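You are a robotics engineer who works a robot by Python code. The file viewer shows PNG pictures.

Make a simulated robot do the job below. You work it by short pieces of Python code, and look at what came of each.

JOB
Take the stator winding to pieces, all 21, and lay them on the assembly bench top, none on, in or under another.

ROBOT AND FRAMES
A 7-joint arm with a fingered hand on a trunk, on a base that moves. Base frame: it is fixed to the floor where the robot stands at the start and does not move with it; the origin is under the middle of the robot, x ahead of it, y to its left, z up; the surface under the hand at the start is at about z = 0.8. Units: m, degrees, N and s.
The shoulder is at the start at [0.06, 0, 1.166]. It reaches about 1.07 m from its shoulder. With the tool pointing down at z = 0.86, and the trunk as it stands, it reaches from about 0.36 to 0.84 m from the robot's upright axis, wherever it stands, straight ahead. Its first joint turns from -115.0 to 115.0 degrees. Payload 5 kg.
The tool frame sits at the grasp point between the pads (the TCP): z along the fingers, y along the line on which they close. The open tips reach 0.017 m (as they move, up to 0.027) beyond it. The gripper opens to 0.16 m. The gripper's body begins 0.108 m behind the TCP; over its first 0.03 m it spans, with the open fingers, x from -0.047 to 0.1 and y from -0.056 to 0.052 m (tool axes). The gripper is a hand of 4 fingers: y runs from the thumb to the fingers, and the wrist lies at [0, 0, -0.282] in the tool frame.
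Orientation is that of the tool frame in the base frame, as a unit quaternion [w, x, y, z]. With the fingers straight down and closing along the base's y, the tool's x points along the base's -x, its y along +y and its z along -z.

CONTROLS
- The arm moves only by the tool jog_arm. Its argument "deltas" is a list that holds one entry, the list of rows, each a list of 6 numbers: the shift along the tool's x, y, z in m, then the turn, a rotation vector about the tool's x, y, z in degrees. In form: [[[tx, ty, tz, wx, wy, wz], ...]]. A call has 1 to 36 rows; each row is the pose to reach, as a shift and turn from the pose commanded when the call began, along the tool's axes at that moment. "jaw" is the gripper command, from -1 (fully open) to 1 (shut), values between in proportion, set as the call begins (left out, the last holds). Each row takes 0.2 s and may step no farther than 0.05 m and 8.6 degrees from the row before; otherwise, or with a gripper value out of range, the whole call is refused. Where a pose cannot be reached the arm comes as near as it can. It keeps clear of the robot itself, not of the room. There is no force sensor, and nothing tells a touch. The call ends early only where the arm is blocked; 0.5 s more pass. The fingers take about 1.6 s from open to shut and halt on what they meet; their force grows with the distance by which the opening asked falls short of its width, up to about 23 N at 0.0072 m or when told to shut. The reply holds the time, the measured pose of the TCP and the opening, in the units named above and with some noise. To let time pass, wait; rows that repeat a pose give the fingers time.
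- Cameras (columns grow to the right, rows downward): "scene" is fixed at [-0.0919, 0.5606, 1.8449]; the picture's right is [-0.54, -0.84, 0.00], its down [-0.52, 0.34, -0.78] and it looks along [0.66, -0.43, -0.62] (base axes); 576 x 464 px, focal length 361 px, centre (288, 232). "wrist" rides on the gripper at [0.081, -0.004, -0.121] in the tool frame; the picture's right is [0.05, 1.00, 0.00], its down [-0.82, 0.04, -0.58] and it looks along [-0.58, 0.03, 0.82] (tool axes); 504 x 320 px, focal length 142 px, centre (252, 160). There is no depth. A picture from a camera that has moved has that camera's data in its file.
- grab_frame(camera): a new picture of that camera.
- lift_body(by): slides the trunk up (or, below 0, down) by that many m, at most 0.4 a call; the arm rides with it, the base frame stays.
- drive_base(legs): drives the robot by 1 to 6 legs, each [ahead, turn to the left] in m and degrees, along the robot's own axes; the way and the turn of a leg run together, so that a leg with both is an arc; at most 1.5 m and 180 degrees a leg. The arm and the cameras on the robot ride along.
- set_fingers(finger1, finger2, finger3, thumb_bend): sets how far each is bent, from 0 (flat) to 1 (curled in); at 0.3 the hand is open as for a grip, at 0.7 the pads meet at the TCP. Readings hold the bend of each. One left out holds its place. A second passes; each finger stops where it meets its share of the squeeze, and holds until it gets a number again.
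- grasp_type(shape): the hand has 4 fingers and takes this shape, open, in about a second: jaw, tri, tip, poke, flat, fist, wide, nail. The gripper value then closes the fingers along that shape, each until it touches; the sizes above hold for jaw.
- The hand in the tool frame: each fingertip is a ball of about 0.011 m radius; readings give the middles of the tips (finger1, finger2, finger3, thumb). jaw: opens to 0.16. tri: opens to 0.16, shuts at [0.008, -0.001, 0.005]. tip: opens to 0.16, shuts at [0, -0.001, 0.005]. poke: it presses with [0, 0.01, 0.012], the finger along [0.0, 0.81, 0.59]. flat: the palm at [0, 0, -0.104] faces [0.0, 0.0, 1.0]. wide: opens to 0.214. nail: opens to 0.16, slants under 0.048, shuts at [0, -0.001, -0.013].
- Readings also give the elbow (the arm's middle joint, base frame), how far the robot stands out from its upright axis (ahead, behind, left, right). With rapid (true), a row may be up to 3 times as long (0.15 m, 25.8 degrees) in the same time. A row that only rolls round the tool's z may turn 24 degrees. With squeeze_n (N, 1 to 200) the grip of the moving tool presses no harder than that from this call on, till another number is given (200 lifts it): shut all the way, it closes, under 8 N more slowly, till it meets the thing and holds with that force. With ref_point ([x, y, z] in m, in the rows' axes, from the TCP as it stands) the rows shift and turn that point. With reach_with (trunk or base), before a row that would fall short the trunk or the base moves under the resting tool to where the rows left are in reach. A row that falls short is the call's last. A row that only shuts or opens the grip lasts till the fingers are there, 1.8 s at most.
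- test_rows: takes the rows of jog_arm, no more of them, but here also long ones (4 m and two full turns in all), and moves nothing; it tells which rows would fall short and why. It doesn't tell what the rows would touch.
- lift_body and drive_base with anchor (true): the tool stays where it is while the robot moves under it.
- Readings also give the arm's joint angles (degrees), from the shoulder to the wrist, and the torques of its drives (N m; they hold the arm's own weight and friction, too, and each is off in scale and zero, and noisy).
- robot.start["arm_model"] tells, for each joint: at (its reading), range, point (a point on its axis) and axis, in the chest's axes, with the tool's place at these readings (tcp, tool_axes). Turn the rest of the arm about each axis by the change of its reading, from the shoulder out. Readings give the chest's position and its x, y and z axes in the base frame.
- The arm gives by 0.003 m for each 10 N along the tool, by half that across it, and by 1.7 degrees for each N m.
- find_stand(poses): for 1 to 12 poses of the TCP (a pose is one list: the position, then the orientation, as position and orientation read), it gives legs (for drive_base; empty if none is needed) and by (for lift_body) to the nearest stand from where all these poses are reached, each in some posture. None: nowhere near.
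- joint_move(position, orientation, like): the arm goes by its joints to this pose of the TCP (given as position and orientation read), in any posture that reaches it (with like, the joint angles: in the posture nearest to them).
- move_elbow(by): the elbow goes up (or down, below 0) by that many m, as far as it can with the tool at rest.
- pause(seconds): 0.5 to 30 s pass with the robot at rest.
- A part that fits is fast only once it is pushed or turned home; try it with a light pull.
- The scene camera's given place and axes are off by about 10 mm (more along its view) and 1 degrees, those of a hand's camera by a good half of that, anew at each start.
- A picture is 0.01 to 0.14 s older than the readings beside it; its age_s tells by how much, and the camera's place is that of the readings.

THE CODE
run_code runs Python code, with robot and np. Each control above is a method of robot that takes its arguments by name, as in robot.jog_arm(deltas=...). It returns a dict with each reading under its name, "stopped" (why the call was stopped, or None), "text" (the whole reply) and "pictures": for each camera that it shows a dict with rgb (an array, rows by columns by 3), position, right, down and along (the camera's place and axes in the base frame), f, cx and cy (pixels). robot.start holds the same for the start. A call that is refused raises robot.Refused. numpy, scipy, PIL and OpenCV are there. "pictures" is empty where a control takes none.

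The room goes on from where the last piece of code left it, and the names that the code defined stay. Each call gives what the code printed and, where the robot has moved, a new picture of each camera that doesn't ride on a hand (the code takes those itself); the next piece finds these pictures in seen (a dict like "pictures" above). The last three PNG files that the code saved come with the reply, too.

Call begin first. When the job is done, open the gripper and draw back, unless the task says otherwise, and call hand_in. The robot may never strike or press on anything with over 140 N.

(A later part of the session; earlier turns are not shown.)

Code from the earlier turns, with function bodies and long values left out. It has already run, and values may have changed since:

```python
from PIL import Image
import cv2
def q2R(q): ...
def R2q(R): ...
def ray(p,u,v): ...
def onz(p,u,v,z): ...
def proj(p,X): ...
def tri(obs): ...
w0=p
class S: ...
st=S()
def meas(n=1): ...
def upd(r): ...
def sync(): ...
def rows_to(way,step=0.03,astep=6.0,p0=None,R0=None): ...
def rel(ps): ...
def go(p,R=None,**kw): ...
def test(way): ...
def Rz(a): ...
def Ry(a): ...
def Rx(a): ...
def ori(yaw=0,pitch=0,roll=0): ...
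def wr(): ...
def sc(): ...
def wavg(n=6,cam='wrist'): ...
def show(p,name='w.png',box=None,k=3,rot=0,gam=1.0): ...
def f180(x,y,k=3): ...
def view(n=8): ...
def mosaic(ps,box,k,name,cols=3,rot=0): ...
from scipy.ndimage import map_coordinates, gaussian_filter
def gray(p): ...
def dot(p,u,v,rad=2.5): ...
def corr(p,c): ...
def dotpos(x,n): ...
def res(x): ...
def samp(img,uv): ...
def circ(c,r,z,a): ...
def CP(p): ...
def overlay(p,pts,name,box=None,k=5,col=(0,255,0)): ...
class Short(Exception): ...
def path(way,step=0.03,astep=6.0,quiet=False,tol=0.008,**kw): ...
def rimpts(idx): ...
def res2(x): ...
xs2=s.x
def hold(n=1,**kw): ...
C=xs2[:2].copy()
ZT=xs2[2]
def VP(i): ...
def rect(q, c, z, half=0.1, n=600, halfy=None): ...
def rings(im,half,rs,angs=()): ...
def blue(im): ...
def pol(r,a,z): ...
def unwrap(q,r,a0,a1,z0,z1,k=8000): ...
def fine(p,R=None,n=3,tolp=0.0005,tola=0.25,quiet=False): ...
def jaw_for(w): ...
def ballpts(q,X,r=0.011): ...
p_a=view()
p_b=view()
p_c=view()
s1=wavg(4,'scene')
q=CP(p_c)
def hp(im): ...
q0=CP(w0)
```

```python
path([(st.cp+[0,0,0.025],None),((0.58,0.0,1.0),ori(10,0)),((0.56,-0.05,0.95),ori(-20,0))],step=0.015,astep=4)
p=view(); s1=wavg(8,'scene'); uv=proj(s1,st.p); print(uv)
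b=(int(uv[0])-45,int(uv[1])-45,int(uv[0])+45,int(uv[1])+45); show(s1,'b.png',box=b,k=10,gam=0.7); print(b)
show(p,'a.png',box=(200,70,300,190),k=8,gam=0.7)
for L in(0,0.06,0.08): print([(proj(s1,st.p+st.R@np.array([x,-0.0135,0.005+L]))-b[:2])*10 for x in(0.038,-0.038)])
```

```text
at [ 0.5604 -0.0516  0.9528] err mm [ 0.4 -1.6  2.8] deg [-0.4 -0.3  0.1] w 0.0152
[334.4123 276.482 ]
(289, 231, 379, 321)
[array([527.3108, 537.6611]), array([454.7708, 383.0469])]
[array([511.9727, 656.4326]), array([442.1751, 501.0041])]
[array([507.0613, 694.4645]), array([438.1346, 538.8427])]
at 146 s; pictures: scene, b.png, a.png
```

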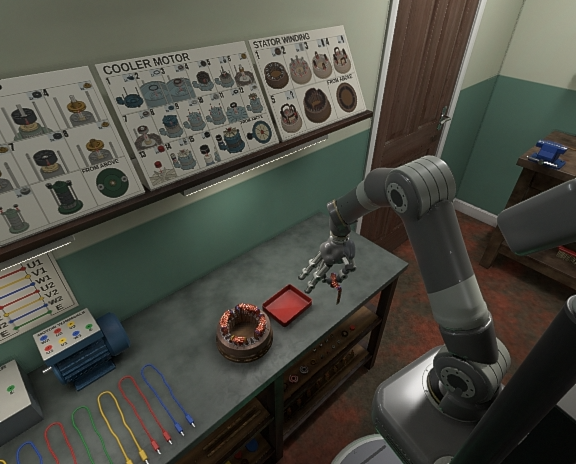

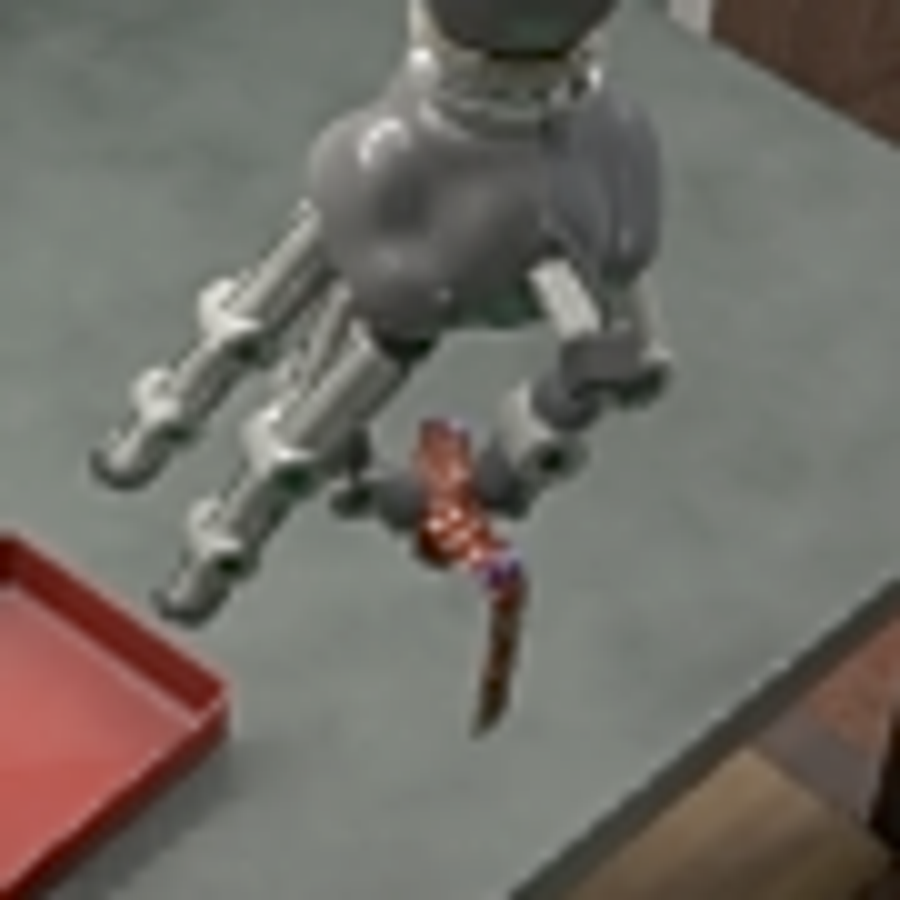

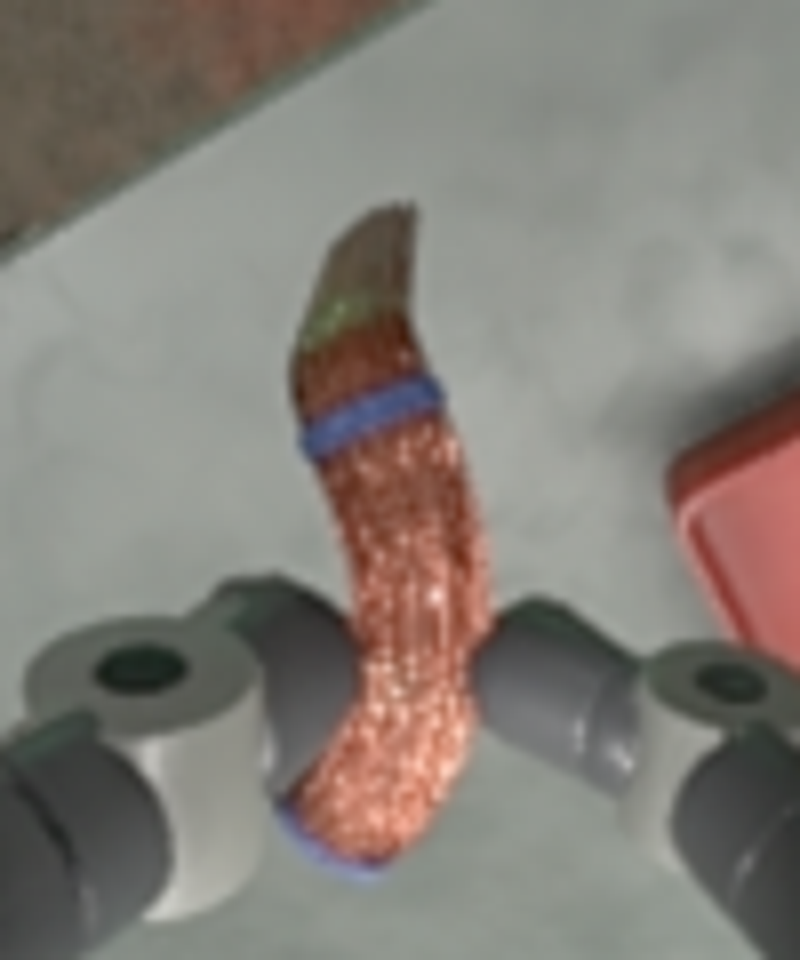

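```python
q=CP(w0); a=onz(q,250/3,313/3,0.8); b=onz(VP(0),1400/3,108/3,0.8); print(a,b,np.degrees(np.arctan2(*(b-a)[1::-1])))
print(onz(VP(0),145/3,608/3,0.8),onz(VP(0),900/3,627/3,0.8),onz(VP(0),10/3,41/3,0.8))
BA=10.3; O=a[:2].copy(); eu=np.array([np.cos(np.radians(BA)),np.sin(np.radians(BA)),0]); ev=np.array([-eu[1],eu[0],0]); ez=np.array([0,0,1.]); ZB=0.8
def B(u,v,h=0): return np.r_[O,ZB]+u*eu+v*ev+h*ez
def toB(X): d=np.asarray(X)-np.r_[O,ZB]; return np.array([d@eu,d@ev,d[2]])
for X in [(0.7236,0.0279,0.82),(0.6135,-0.0022,0.81),(0.5751,0.143,0.82),(0.6864,0.1696,0.82),(*C,0.8),(0.4195,0.5258,0.8),(0.682,0.595,0.8),onz(VP(0),145/3,608/3,0.8),onz(VP(0),900/3,627/3,0.8)]: print(toB(X))
YL=BA-90; RL=ori(YL,0,25)
def tcp_for(X,t,R): return X-R@np.array(t)
for (u,v) in [(0.39,0.39),(0.38,0.28),(0.36,0.19),(0.33,0.12)]:
    tp=tcp_for(B(u,v),(0,-0.007,0.086),RL)
    print(u,v,tp,test([((0.62,-0.05,0.96),ori(YL,0,10)),(tp+[0,0,0.05],RL),(tp,RL),(tp-0.04*eu-0.06*ez,RL)]).split('\n')[0])
```

```text
[ 0.5826 -0.4796  0.8   ] [0.368  0.6408 0.8   ] 100.84240819942741
[ 1.0909 -0.3835  0.8   ] [0.9207 0.5572 0.8   ] [ 0.5251 -0.165   0.8   ]
[0.2295 0.4741 0.02  ]
[0.1158 0.4642 0.01  ]
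[0.104  0.6139 0.02  ]
[0.2182 0.6202 0.02  ]
[0.162  0.7383 0.    ]
[0.0193 1.0184 0.    ]
[0.29   1.0395 0.    ]
[0.5173 0.0037 0.    ]
[0.518  0.9596 0.    ]
0.39 0.39 [ 0.867  -0.0315  0.8809] every row is in reach
0.38 0.28 [ 0.8769 -0.1415  0.8809] every row is in reach
0.36 0.19 [ 0.8733 -0.2337  0.8809] every row is in reach
0.33 0.12 [ 0.8563 -0.3079  0.8809] every row is in reach
at 146 s; pictures: scene
```

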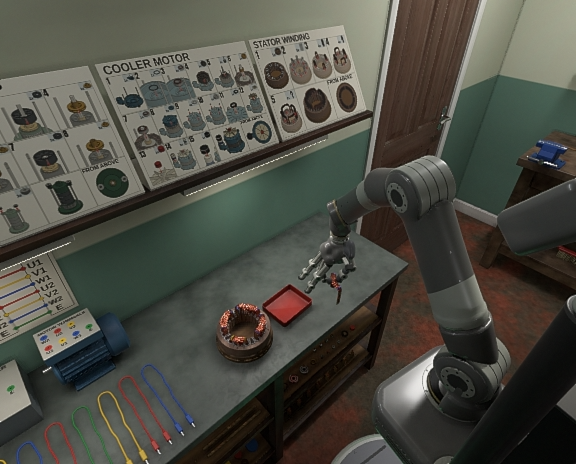

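```python
def sview(X=None,half=40,n=6):
    s1=wavg(n,'scene'); uv=proj(s1,st.p if X is None else X)+[0,3]; b=(int(uv[0])-half,int(uv[1])-half,int(uv[0])+half,int(uv[1])+half)
    return np.array(Image.fromarray(s1['rgb']).crop(b).resize((600,600),Image.BICUBIC))
def wcrop(p,box=(172,50,332,210)): return np.array(Image.fromarray(p['rgb']).crop(box).resize((600,600),Image.BICUBIC))
def grid(ims,name='a.png',cols=3):
    ims=list(ims)
    while len(ims)%cols and len(ims)>cols: ims.append(ims[0]*0)
    Image.fromarray(np.vstack([np.hstack(ims[i:i+cols]) for i in range(0,len(ims),cols)])).save(name)
tp=tcp_for(B(0.39,0.385),(0,-0.007,0.086),RL)
path([((0.65,-0.05,0.95),ori(YL,0,10)),(tp+[0,0,0.04],RL)],step=0.015,astep=4)
sync(); go(tp+[0,0,0.008],RL,step=0.005); W=[wcrop(view())];Sx=[sview()]
go(tp+[0,0,0.002],RL,step=0.002); W+=[wcrop(view())];Sx+=[sview()]
go(tp+[0,0,-0.002],RL,step=0.002); W+=[wcrop(view())];Sx+=[sview()]
grid(W+Sx)
```

```text
at [ 0.8658 -0.0381  0.9243] err mm [-2.1 -1.7  3.4] deg [-0.2  0.1 -0.2] w 0.0152
at [ 0.8692 -0.0361  0.889 ] err mm [1.3 0.3 0.1] deg [-0.2 -0.   0.2] w 0.0152
at [ 0.8701 -0.0364  0.882 ] err mm [ 2.2  0.  -0.9] deg [-0.2 -0.1  0.2] w 0.0154
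at [ 0.8699 -0.0367  0.8821] err mm [ 2.  -0.3  3.2] deg [-0.2 -0.1  0.3] w 0.0161
at 159 s; pictures: scene, a.png
```

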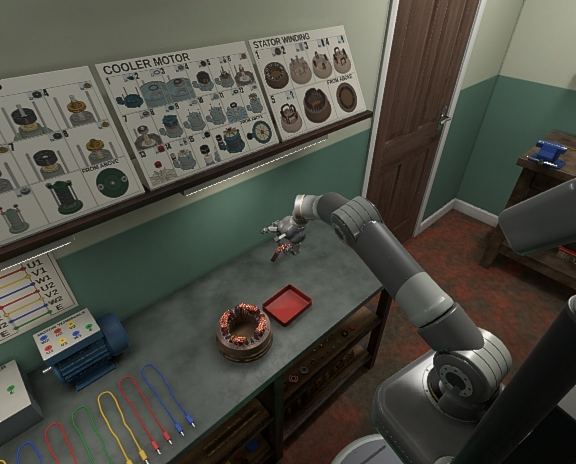

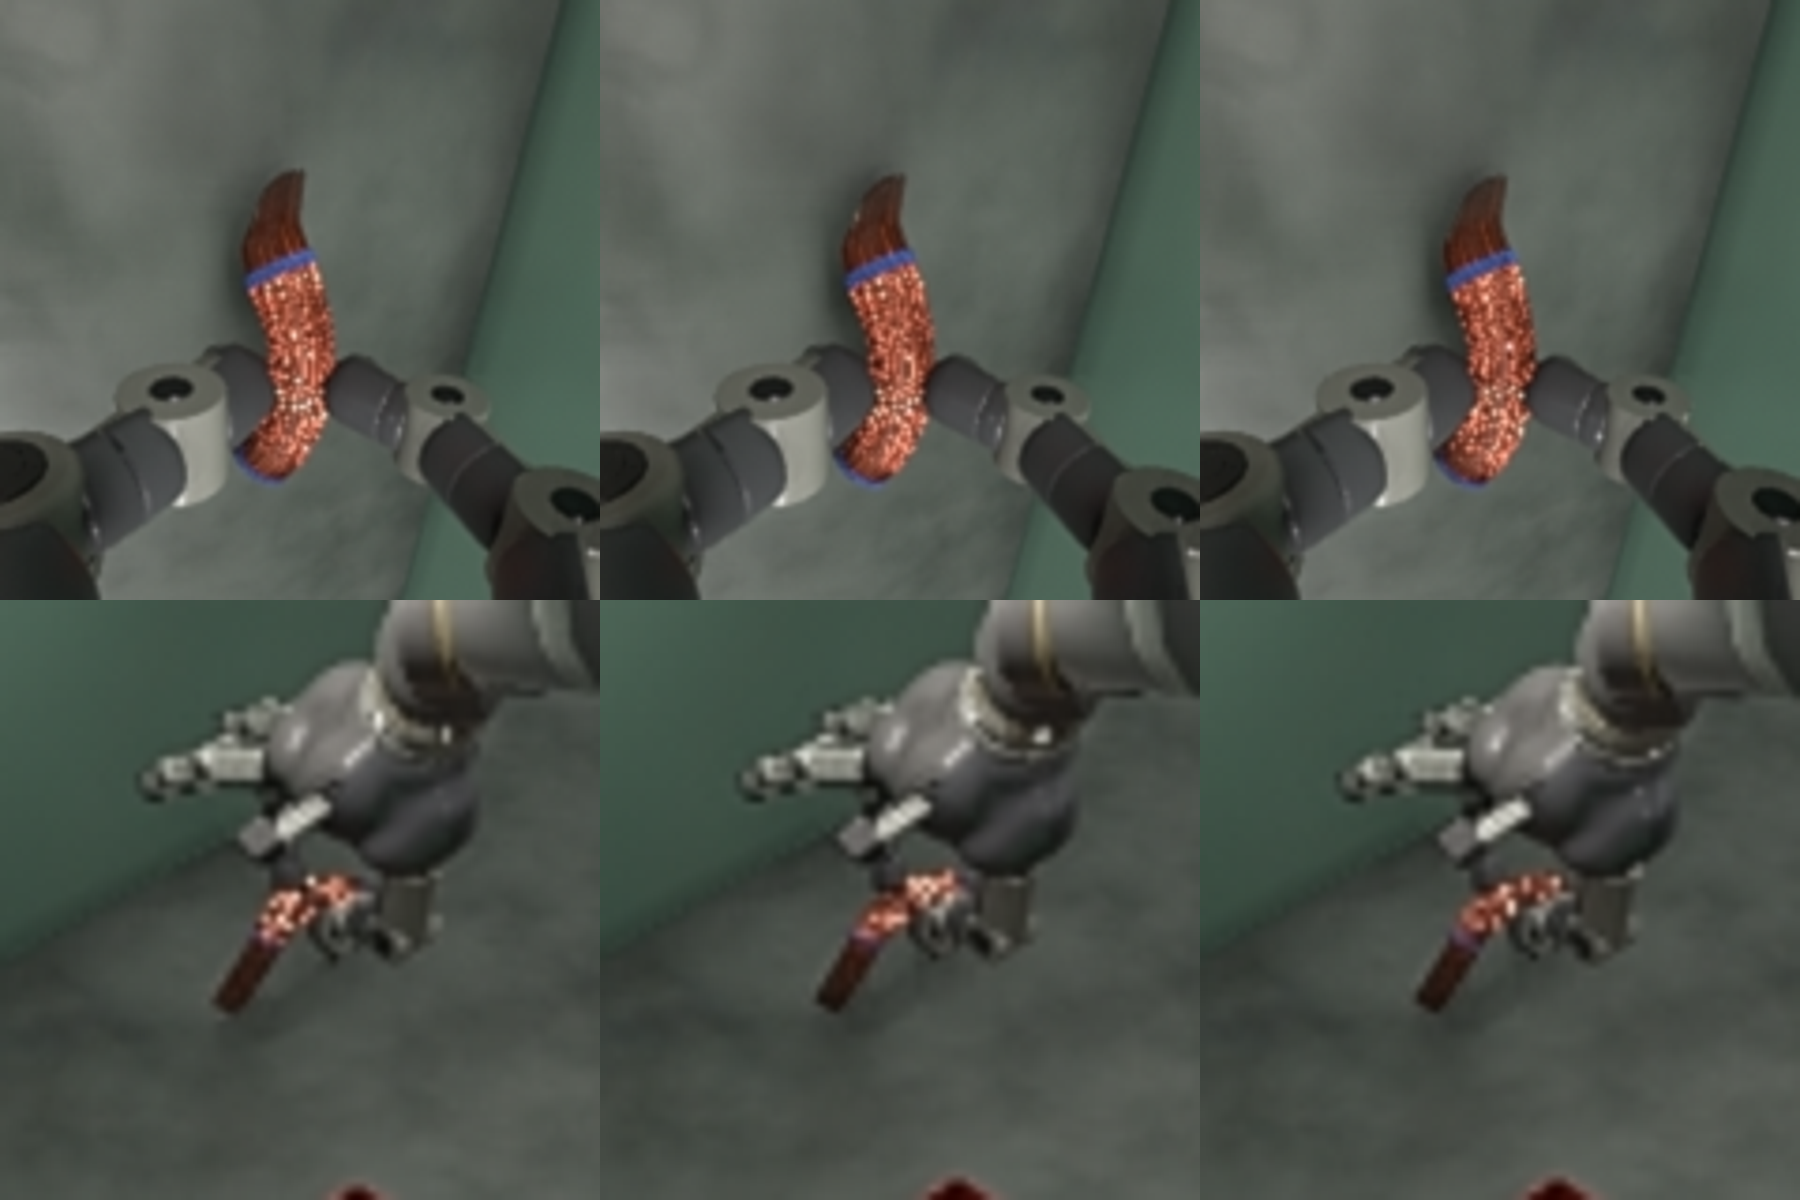

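```python
go(st.cp+[0,0,0.002],step=0.002)
hold(2,jaw=jaw_for(0.030)); print(st.r['width'],st.r['fingertips'])
W=[wcrop(view())];Sx=[sview()]
tb=np.array(st.r['fingertips'][3]); piv=B(0.39+0.002,0.385)
ball=st.cp+st.cR@tb; d=ball-piv; Rb=np.hypot(d@eu,d[2]); th0=np.degrees(np.arctan2(-d@eu,d[2])); print(Rb,th0)
def arcway(piv,Rb0,Rb1,th0,th1,tb,R,n=12):
    return [(piv+r_*(-np.sin(t)*eu+np.cos(t)*ez)-R@tb,R) for r_,t in zip(np.linspace(Rb0,Rb1,n+1)[1:],np.radians(np.linspace(th0,th1,n+1))[1:])]
path(arcway(piv,Rb,Rb-0.003,th0,58,tb,RL,6)); W+=[wcrop(view())];Sx+=[sview()]
path(arcway(piv,Rb-0.003,Rb-0.003,58,np.degrees(np.arccos(0.017/(Rb-0.003))),tb,RL,8)); W+=[wcrop(view())];Sx+=[sview()]
grid(W+Sx)
```

```text
at [ 0.8696 -0.0367  0.8824] err mm [ 1.7 -0.3  1.5] deg [-0.2 -0.1  0.3] w 0.0161
0.0318 [[0.0306, 0.1244, -0.0136], [-0.0007, 0.0246, 0.0062], [-0.0303, 0.1245, -0.0148], [-0.0004, -0.0279, 0.004]]
0.08590224747261985 40.33134618130855
at [ 0.8551 -0.0394  0.8596] err mm [ 1.7 -0.7  0.3] deg [-0.2  0.1  0.2] w 0.0314
at [ 0.8445 -0.0401  0.8324] err mm [ 1.8  0.5 -0. ] deg [-0.2  0.1  0.2] w 0.0314
at 166 s; pictures: scene, a.png
```

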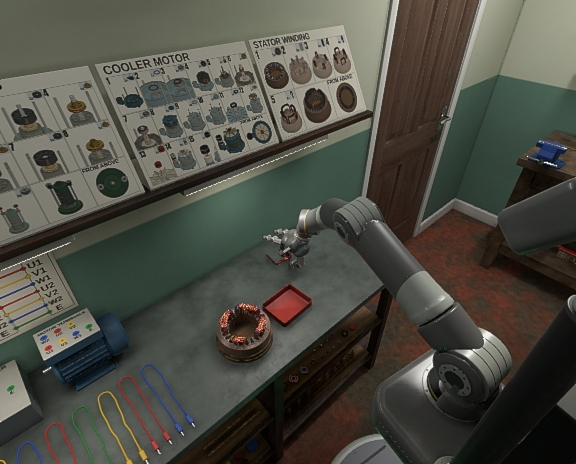

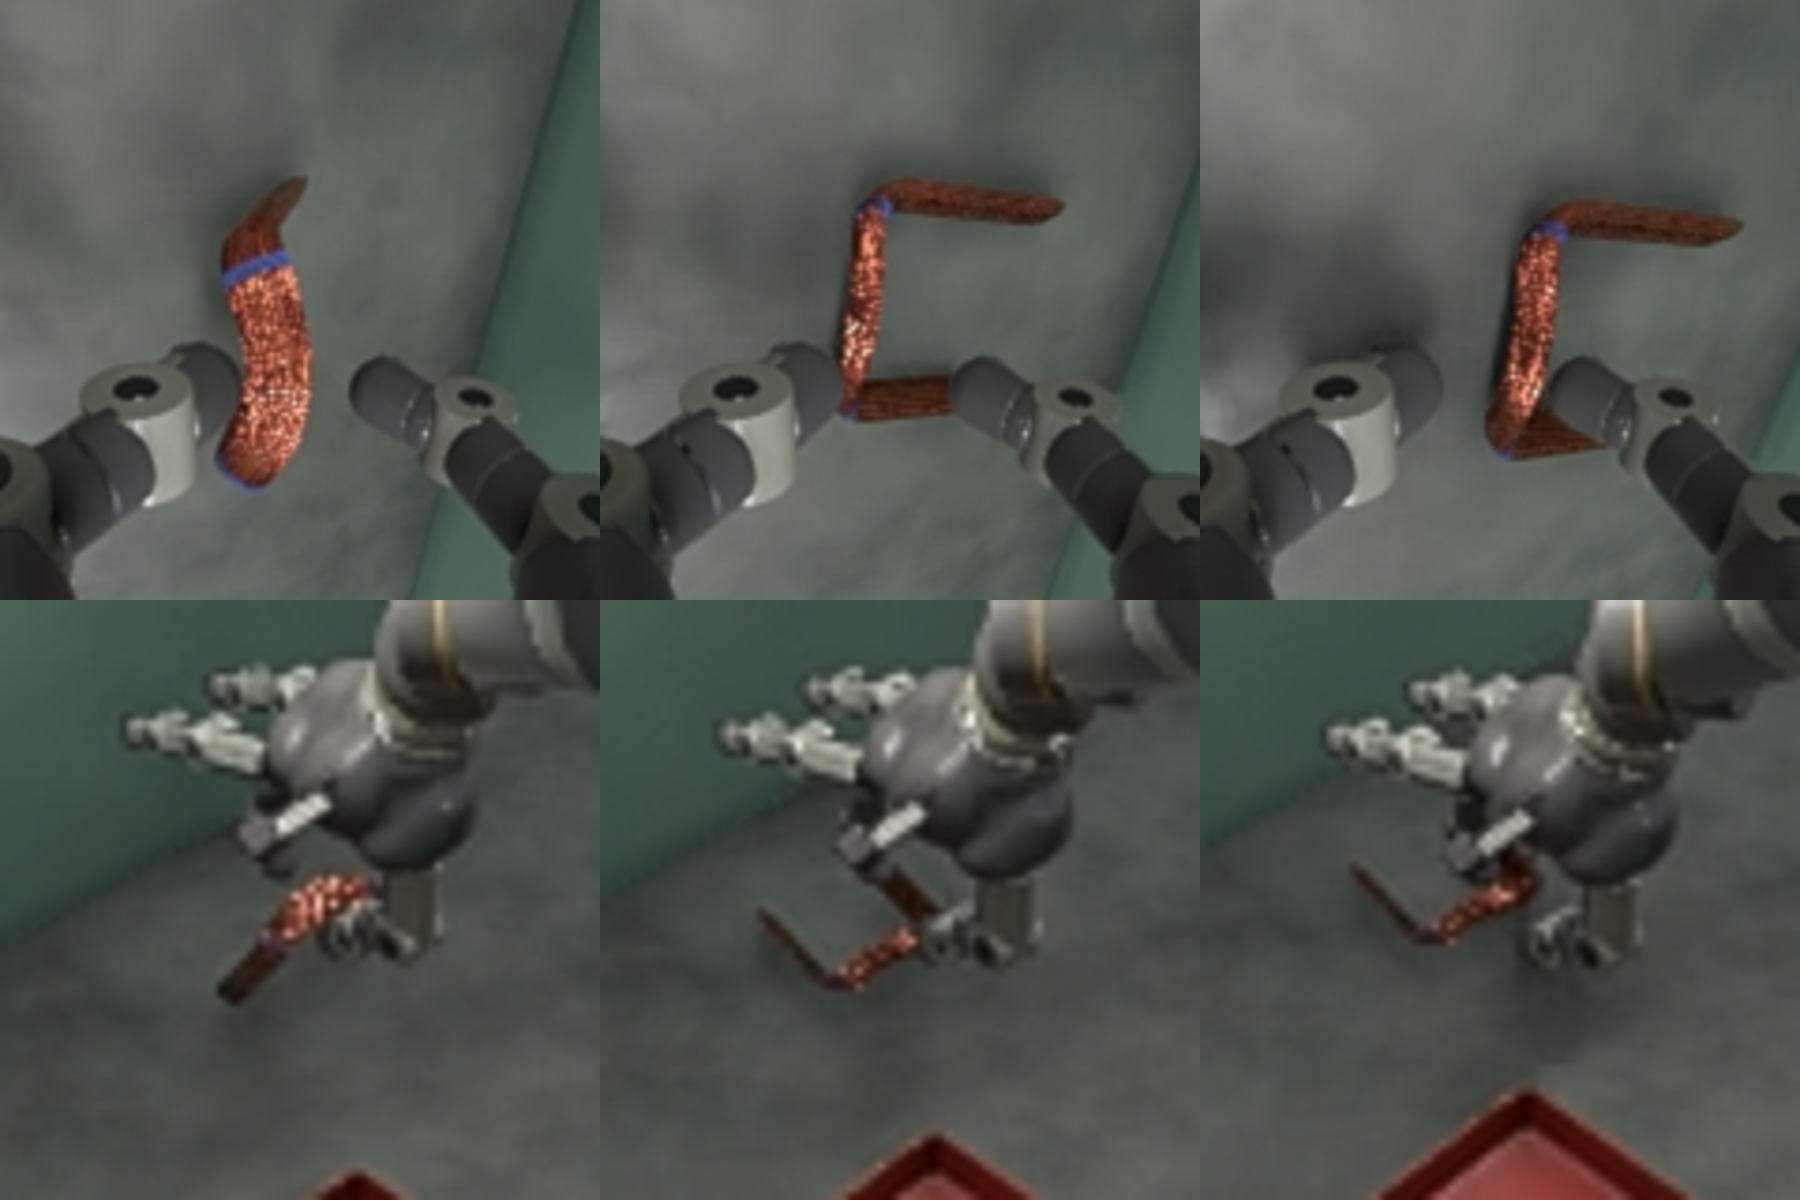

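```python
path([(st.cp+0.006*eu+0.004*ez,None),(st.cp+0.008*eu+0.05*ez,None)],step=0.01)
go(B(0.33,0.385,0.13),RL); p=view()
def rectB(q,u0,u1,v0,v1,h=0.0,k=2500,grid_=0.05):
    us=np.linspace(u1,u0,int((u1-u0)*k)); vs=np.linspace(v1,v0,int((v1-v0)*k)); U,Vv=np.meshgrid(us,vs,indexing='ij')
    X=np.r_[O,ZB+h]+U[...,None]*eu+Vv[...,None]*ev; uv=proj(q,X).astype(np.float32)-.5
    im=cv2.remap(q['rgb'],uv[...,0],uv[...,1],cv2.INTER_CUBIC); im[((X-q['position'])@q['along'])<0.01]=0
    if grid_:
        for u in np.arange(np.ceil(u0/grid_)*grid_,u1,grid_):
            y=min(int((u1-u)*k),im.shape[0]-1); im[y,::5]=(0,255,0); cv2.putText(im,'%.2f'%u,(0,y),0,0.45,(255,255,0))
        for v in np.arange(np.ceil(v0/grid_)*grid_,v1,grid_):
            x=min(int((v1-v)*k),im.shape[1]-1); im[::5,x]=(0,255,0); cv2.putText(im,'%.2f'%v,(x,12),0,0.45,(255,255,0))
    return im
Image.fromarray(rectB(CP(p),0.25,0.5,0.27,0.52,0.007,3500)).save('a.png')
```

```text
at [ 0.8523 -0.0394  0.8811] err mm [ 1.7 -0.2 -1.3] deg [-0.2  0.1  0.2] w 0.0314
at [ 0.841  -0.0421  0.9299] err mm [ 2.6 -0.3 -0.1] deg [-0.2 -0.2  0.2] w 0.0314
at 169 s; pictures: scene, a.png
```

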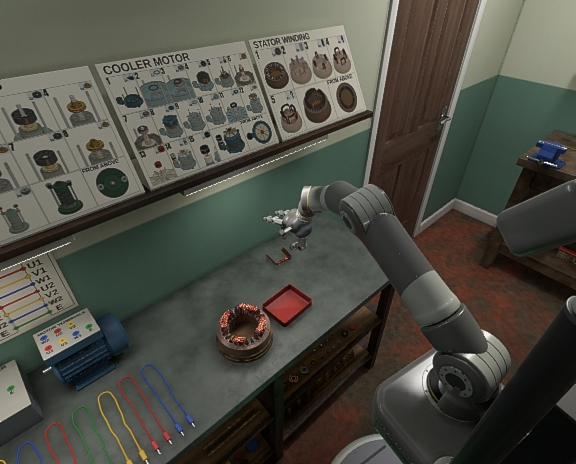

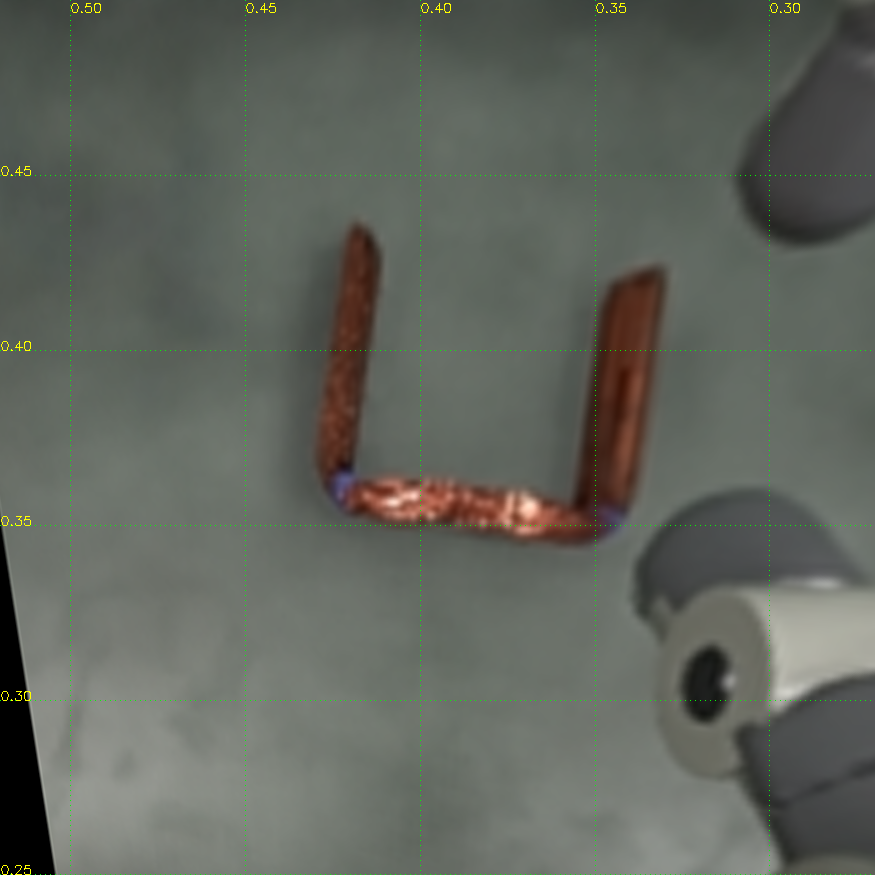

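```python
st.ang=np.array([YL,0,25.])
def goa(p,yaw,pitch=0,roll=0,step=0.025,astep=7,quiet=True,**kw):
    a0=st.ang.copy(); a1=np.array([yaw,pitch,roll],float); p0=st.cp.copy(); p=np.array(p,float)
    n=max(1,int(np.ceil(np.abs(a1-a0).max()/45)))
    way=[(p0+(p-p0)*i/n,ori(*(a0+(a1-a0)*i/n))) for i in range(1,n+1)]
    r=path(way,step=step,astep=astep,quiet=quiet,**kw); st.ang=a1; return r
def sync():
    robot.pause(seconds=0.5); r=upd(robot.pause(seconds=0.5)); st.cp=st.p.copy(); st.cR=st.R.copy()
A0=np.degrees(xs2[4])-90   # 49.5
def dotcheck(p):
    q=CP(p); out=[]
    ca=np.degrees(np.arctan2(*(q['position'][:2]-C)[::-1]))
    for k in range(4):
        a=A0+90*k
        if abs((a-ca+180)%360-180)<110:
            X=pol(0.0818,a,ZT); uv=proj(q,X)
            if 8<uv[0]<496 and 8<uv[1]<300:
                d=dot(p,*uv,rad=3.2); out.append((round(a),((onz(q,*d,ZT)-X)[:2]*1000).round(1).tolist()))
    return out
LOG=[]
def yaw_of(a): return (a-90+240)%360-240
def pick_coil(a,zarch,sq=10,w=0.036,lift=0.1,zoff=0.005):
    yaw=yaw_of(a); P=pol(0.0632,a,zarch+zoff)
    hold(1,jaw=jaw_for(w))
    if st.cp[2]<0.96: goa(np.r_[st.cp[:2],0.97],*st.ang)
    goa(np.r_[P[:2],0.97],yaw,step=0.035,astep=8)
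    sync(); goa(P+0.025*ez,yaw,step=0.015); sync(); p=view(); print('dots',dotcheck(p),st.r['joint angles'])
    goa(P,yaw,step=0.008); print('err',((st.p-P)*1000).round(1)); p0=view(4)
    hold(3,jaw=1,squeeze_n=sq); print('width',st.r['width']); 
    if not 0.012<st.r['width']<0.021: grid([wcrop(p0),wcrop(view(4))]); raise Short('grip')
    p1=view(4)
    go(st.cp+0.01*ez,step=0.002,quiet=True); print('w',st.r['width'],((st.p-st.cp)*1000).round(1)); p2=view(4)
    go(st.cp+0.05*ez,step=0.004,quiet=True); go(st.cp+(lift-0.06)*ez,step=0.008); p3=view(4)
    return [wcrop(x,(140,30,340,230)) for x in(p1,p2,p3)]
goa(B(0.2,0.45,0.17),YL,0,0)
W=pick_coil(A0,0.893,lift=0.11); grid(W)
```

```text
dots [(50, [0.5, 0.9]), (140, [1.0, 1.0])] [-42.8, 52.1, -24.0, 73.1, 3.2, 69.3, -52.7]
err [0.2 0.9 0.5]
width 0.0164
w 0.0151 [0.6 1.8 1. ]
at [0.6535 0.3237 1.0084] err mm [ 2.6 -0.1  0.4] deg [-0.2  0.1 -0.1] w 0.0153
at 189 s; pictures: scene, a.png
```

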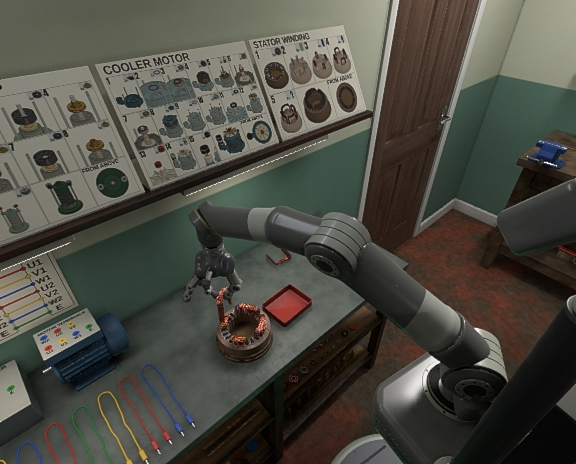

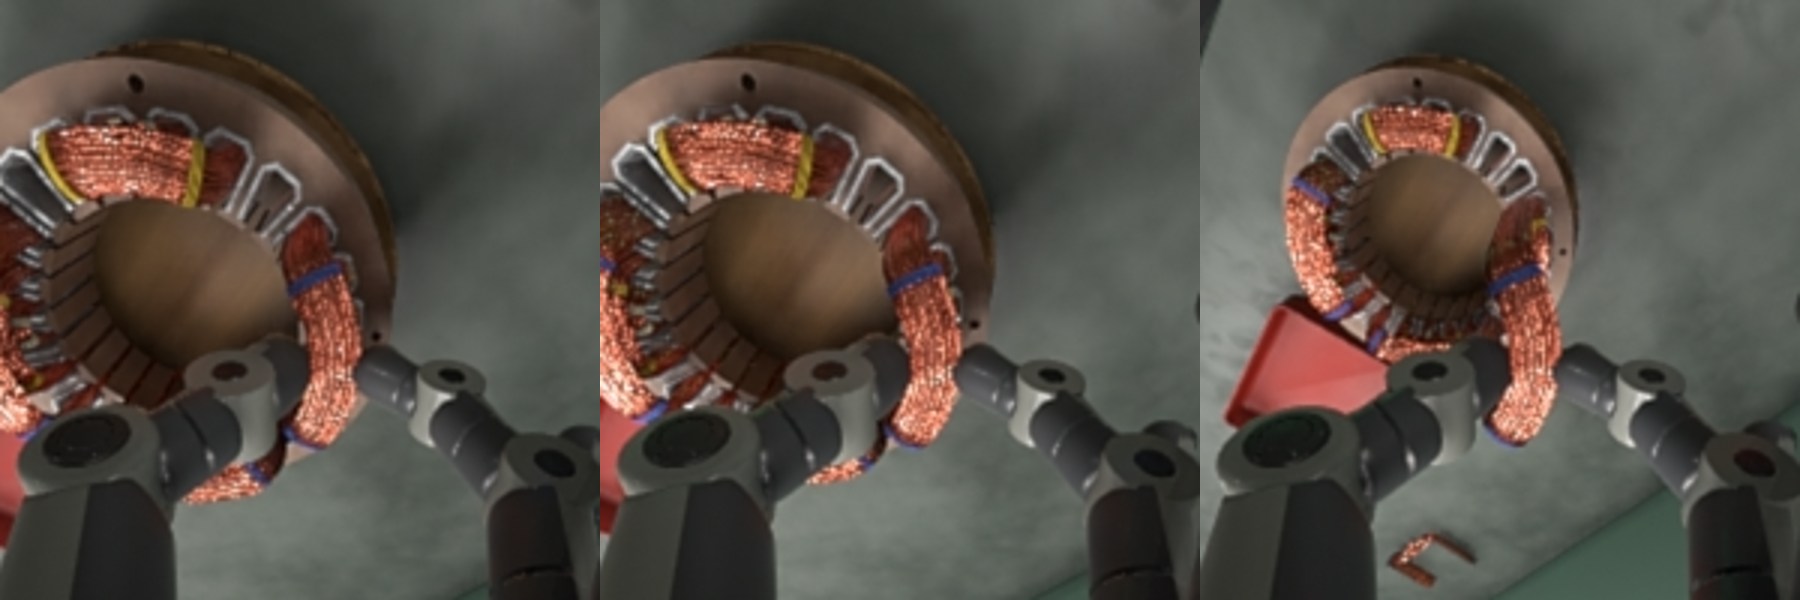

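```python
def to_spot(u,v,L,yt=-0.007):
    tp=tcp_for(B(u,v),(0,yt,0.005+L),RL)
    goa(np.r_[C-0.01*eu[:2],st.cp[2]],*st.ang,step=0.015)
    goa(B(0.16,0.5,0.2),(st.ang[0]+YL)/2,0,0,step=0.02,astep=6)
    goa(np.r_[tp[:2]-0.03*eu[:2],0.96],YL,0,25,step=0.02,astep=6)
    sync(); goa(tp+0.015*ez,YL,0,25,step=0.012); sync(); return tp
tp=to_spot(0.37,0.27,0.082); W=[wcrop(view())];Sx=[sview()]
go(tp+0.001*ez,RL,step=0.003)
hold(1,jaw=1,squeeze_n=3); print(st.r['width'])
piv=B(0.37,0.27); tb=np.array([0,-0.001,0.005]); d=st.cp+st.cR@tb-piv; Rb=np.hypot(d@eu,d[2]); th0=np.degrees(np.arctan2(-d@eu,d[2])); print(Rb,th0)
path(arcway(piv,Rb,Rb-0.002,th0,50,tb,RL,8)); W+=[wcrop(view())];Sx+=[sview()]
path(arcway(piv,Rb-0.002,Rb-0.002,50,70,tb,RL,8)); W+=[wcrop(view())];Sx+=[sview()]
grid(W+Sx)
```

```text
at [ 0.8659 -0.1538  0.8834] err mm [-2.5 -0.6  0.6] deg [0.  0.1 0. ] w 0.0
0.0
0.08315471060748689 20.57023554180161
at [ 0.8344 -0.1599  0.8573] err mm [-1.6 -0.8  0.2] deg [-0.1 -0.   0.1] w 0.0
at [ 0.8195 -0.161   0.834 ] err mm [-2.6  0.6  1.3] deg [-0.1  0.1  0.1] w 0.0
at 207 s; pictures: scene, a.png
```

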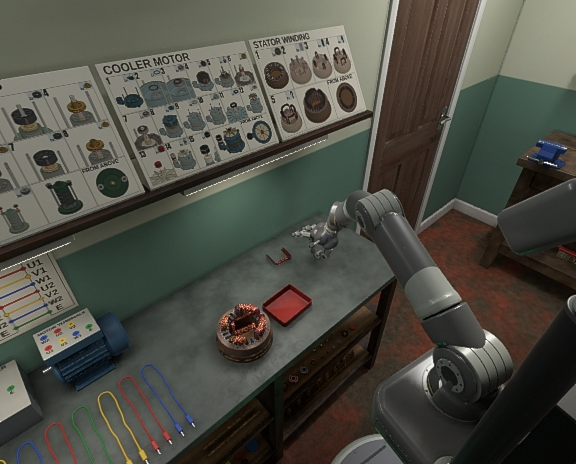

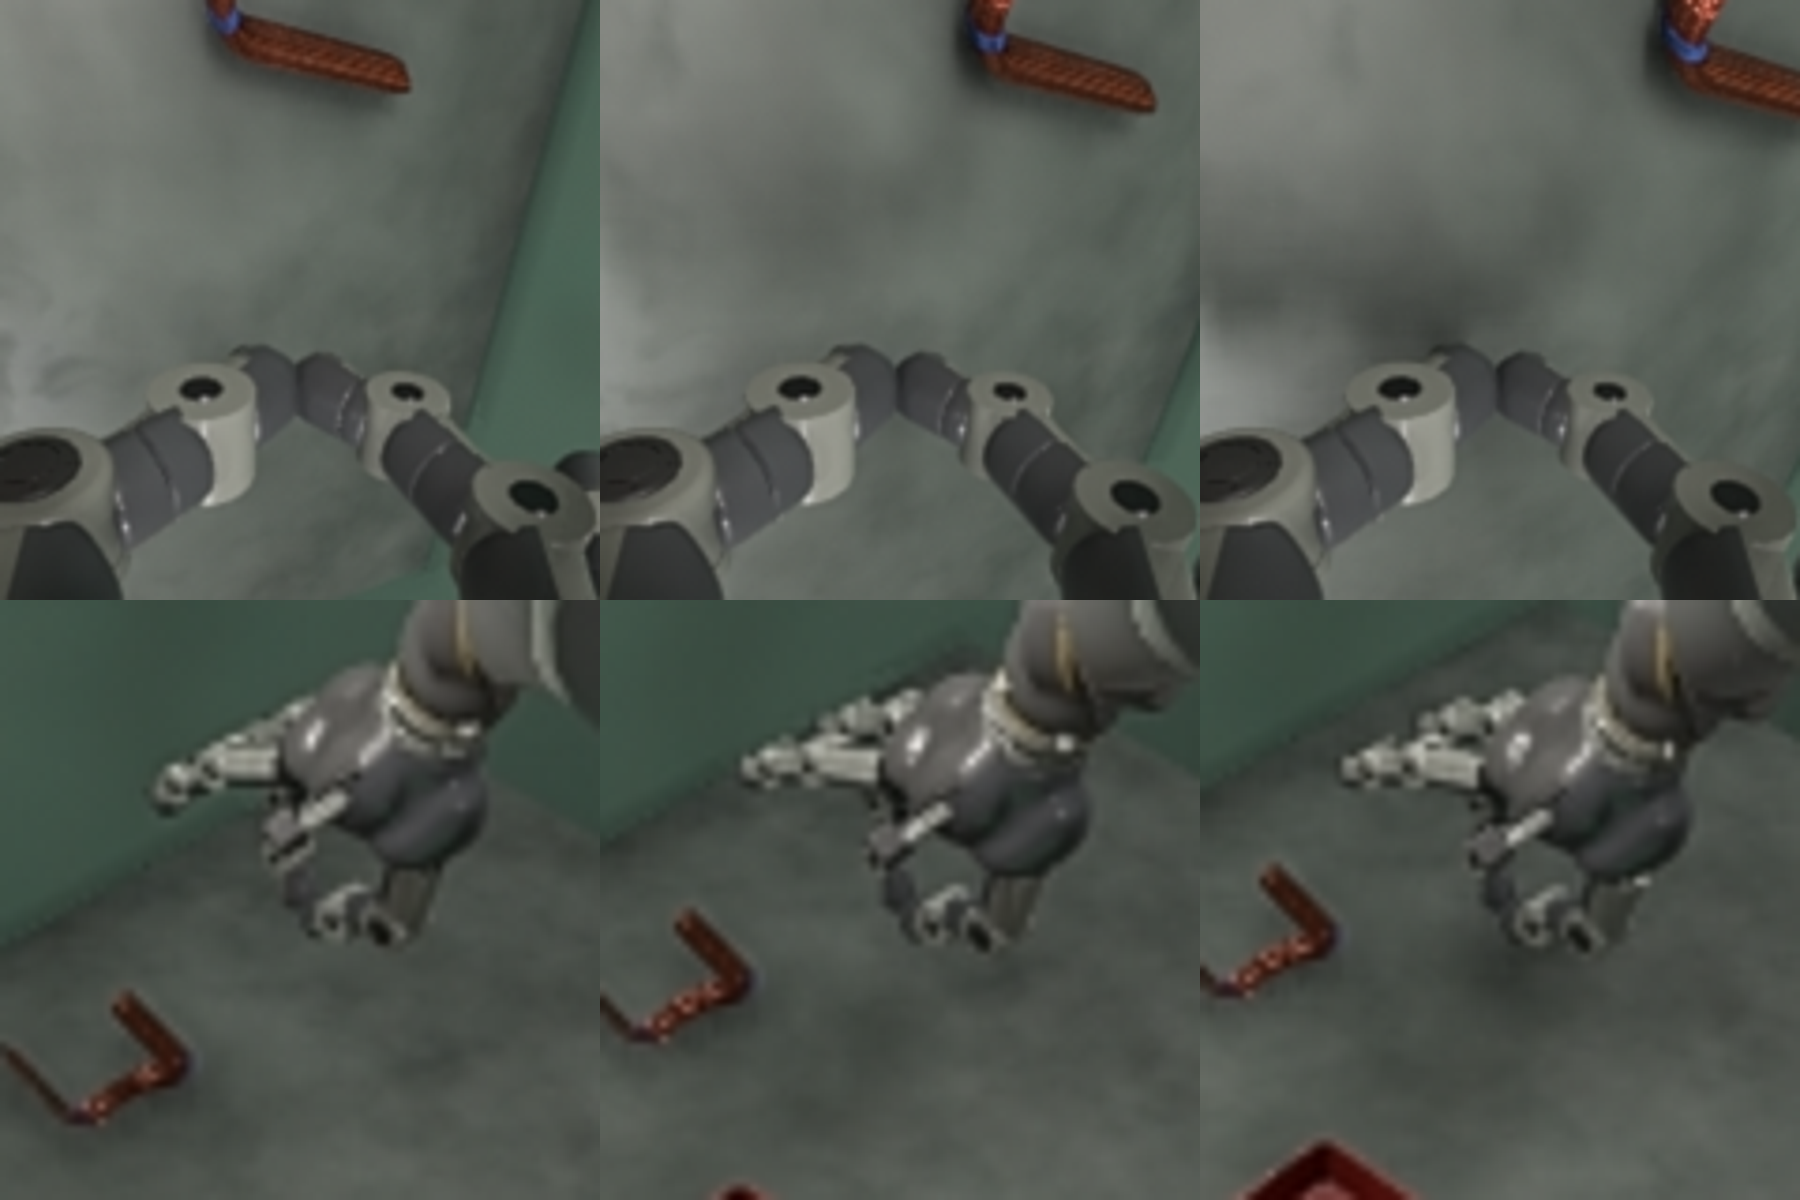

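```python
go(st.cp+0.1*ez,step=0.02)
goa(B(0.16,0.45,0.18),-40,0,0)
upd(robot.grasp_type(shape='wide')); hold(jaw=-1,squeeze_n=200)
goa(np.r_[C,0.96]+0.02*eu,10,0,0); pa=view(); print(dotcheck(pa))
goa(np.r_[C,0.96],-80,0,0); pb=view(); print(dotcheck(pb))
goa(np.r_[C,0.96],-35,0,0); pc=view(); print(dotcheck(pc))
mosaic([pa,pb,pc],(180,30,310,180),4.6,'a.png')
```

```text
at [ 0.8193 -0.163   0.933 ] err mm [-2.8 -1.4  0.3] deg [-0.1  0.1  0.1] w 0.0
[(140, [0.6, 0.6]), (230, [0.6, -0.2])]
[(50, [1.0, 0.1]), (140, [1.3, 0.1])]
[(50, [1.2, 1.0]), (140, [0.9, -1.1]), (230, [0.6, -1.4])]
at 222 s; pictures: scene, a.png
```

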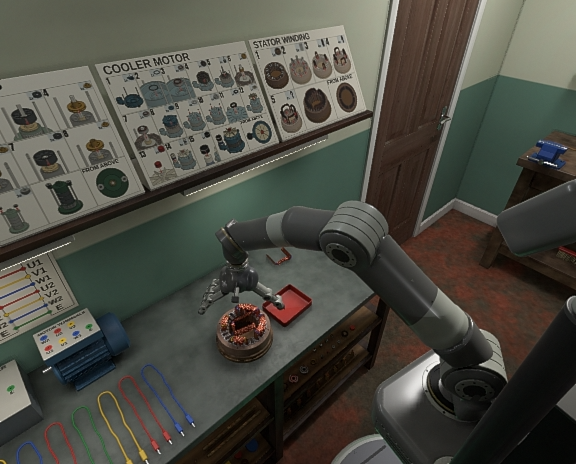

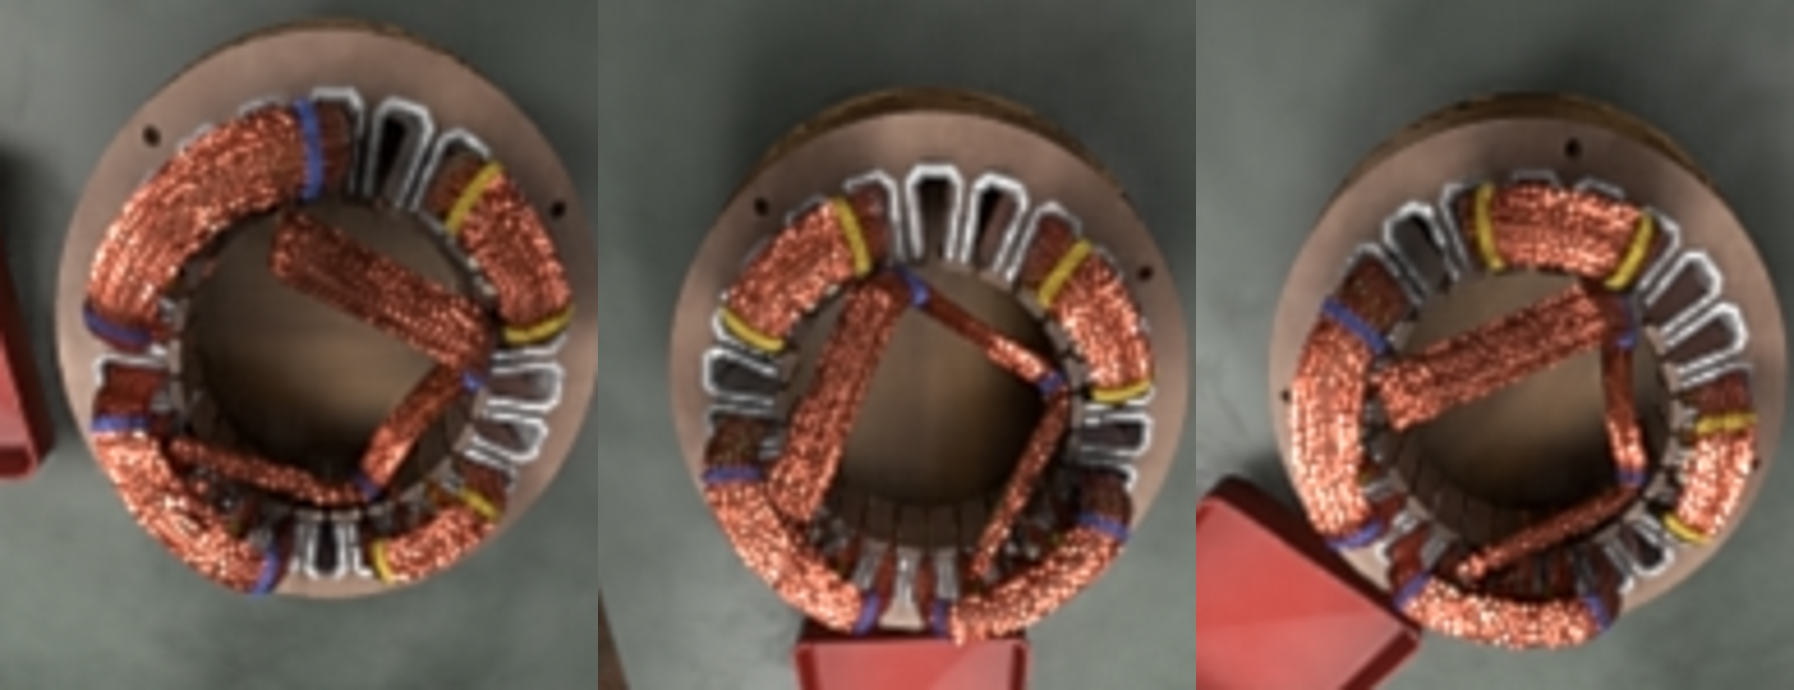

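```python
def mp(x,y,box=(180,30),k=4.6): return (box[0]+x/k,box[1]+y/k)
qa,qb,qc=CP(pa),CP(pb),CP(pc)
F={}
for n,a,b,c in [('b1',(472,380),(317,292),(429,335)),('b2',(366,488),(452,383),(436,475)),('t1',(280,240),(192,510),(189,405)),('t2',(170,445),(382,575),(266,573))]:
    X,e=tri([(qa,*mp(*a)),(qb,*mp(*b)),(qc,*mp(*c))]); F[n]=X; print(n,X,np.hypot(*(X[:2]-C)).round(4),np.degrees(np.arctan2(*(X[:2]-C)[::-1])).round(0),np.array(e).round(1).ravel())
goa(np.r_[C,0.935]+0.03*ev,-150,0,0); pd=view()
goa(np.r_[C,0.935]-0.02*eu,-60,0,0); goa(np.r_[C,0.935]-0.02*eu,60,0,0); pe=view()
mosaic([pd,pe],(170,20,330,200),5,'a.png')
```

```text
b1 [0.5967 0.3186 0.8742] 0.0449 107.0 [ 0.  -0.4  0.1  0.5  0.5 -0.2]
b2 [0.6481 0.2983 0.857 ] 0.0444 31.0 [-0.1 -0.4 -0.2  0.1  0.5  0.2]
t1 [0.5704 0.2529 0.8988] 0.0457 -150.0 [-0.7  0.8 -0.5  0.2  0.5 -0.6]
t2 [0.6416 0.227  0.873 ] 0.0582 -57.0 [-0.5  0.3 -0.4 -0.   0.4 -0.2]
at 234 s; pictures: scene, a.png
```

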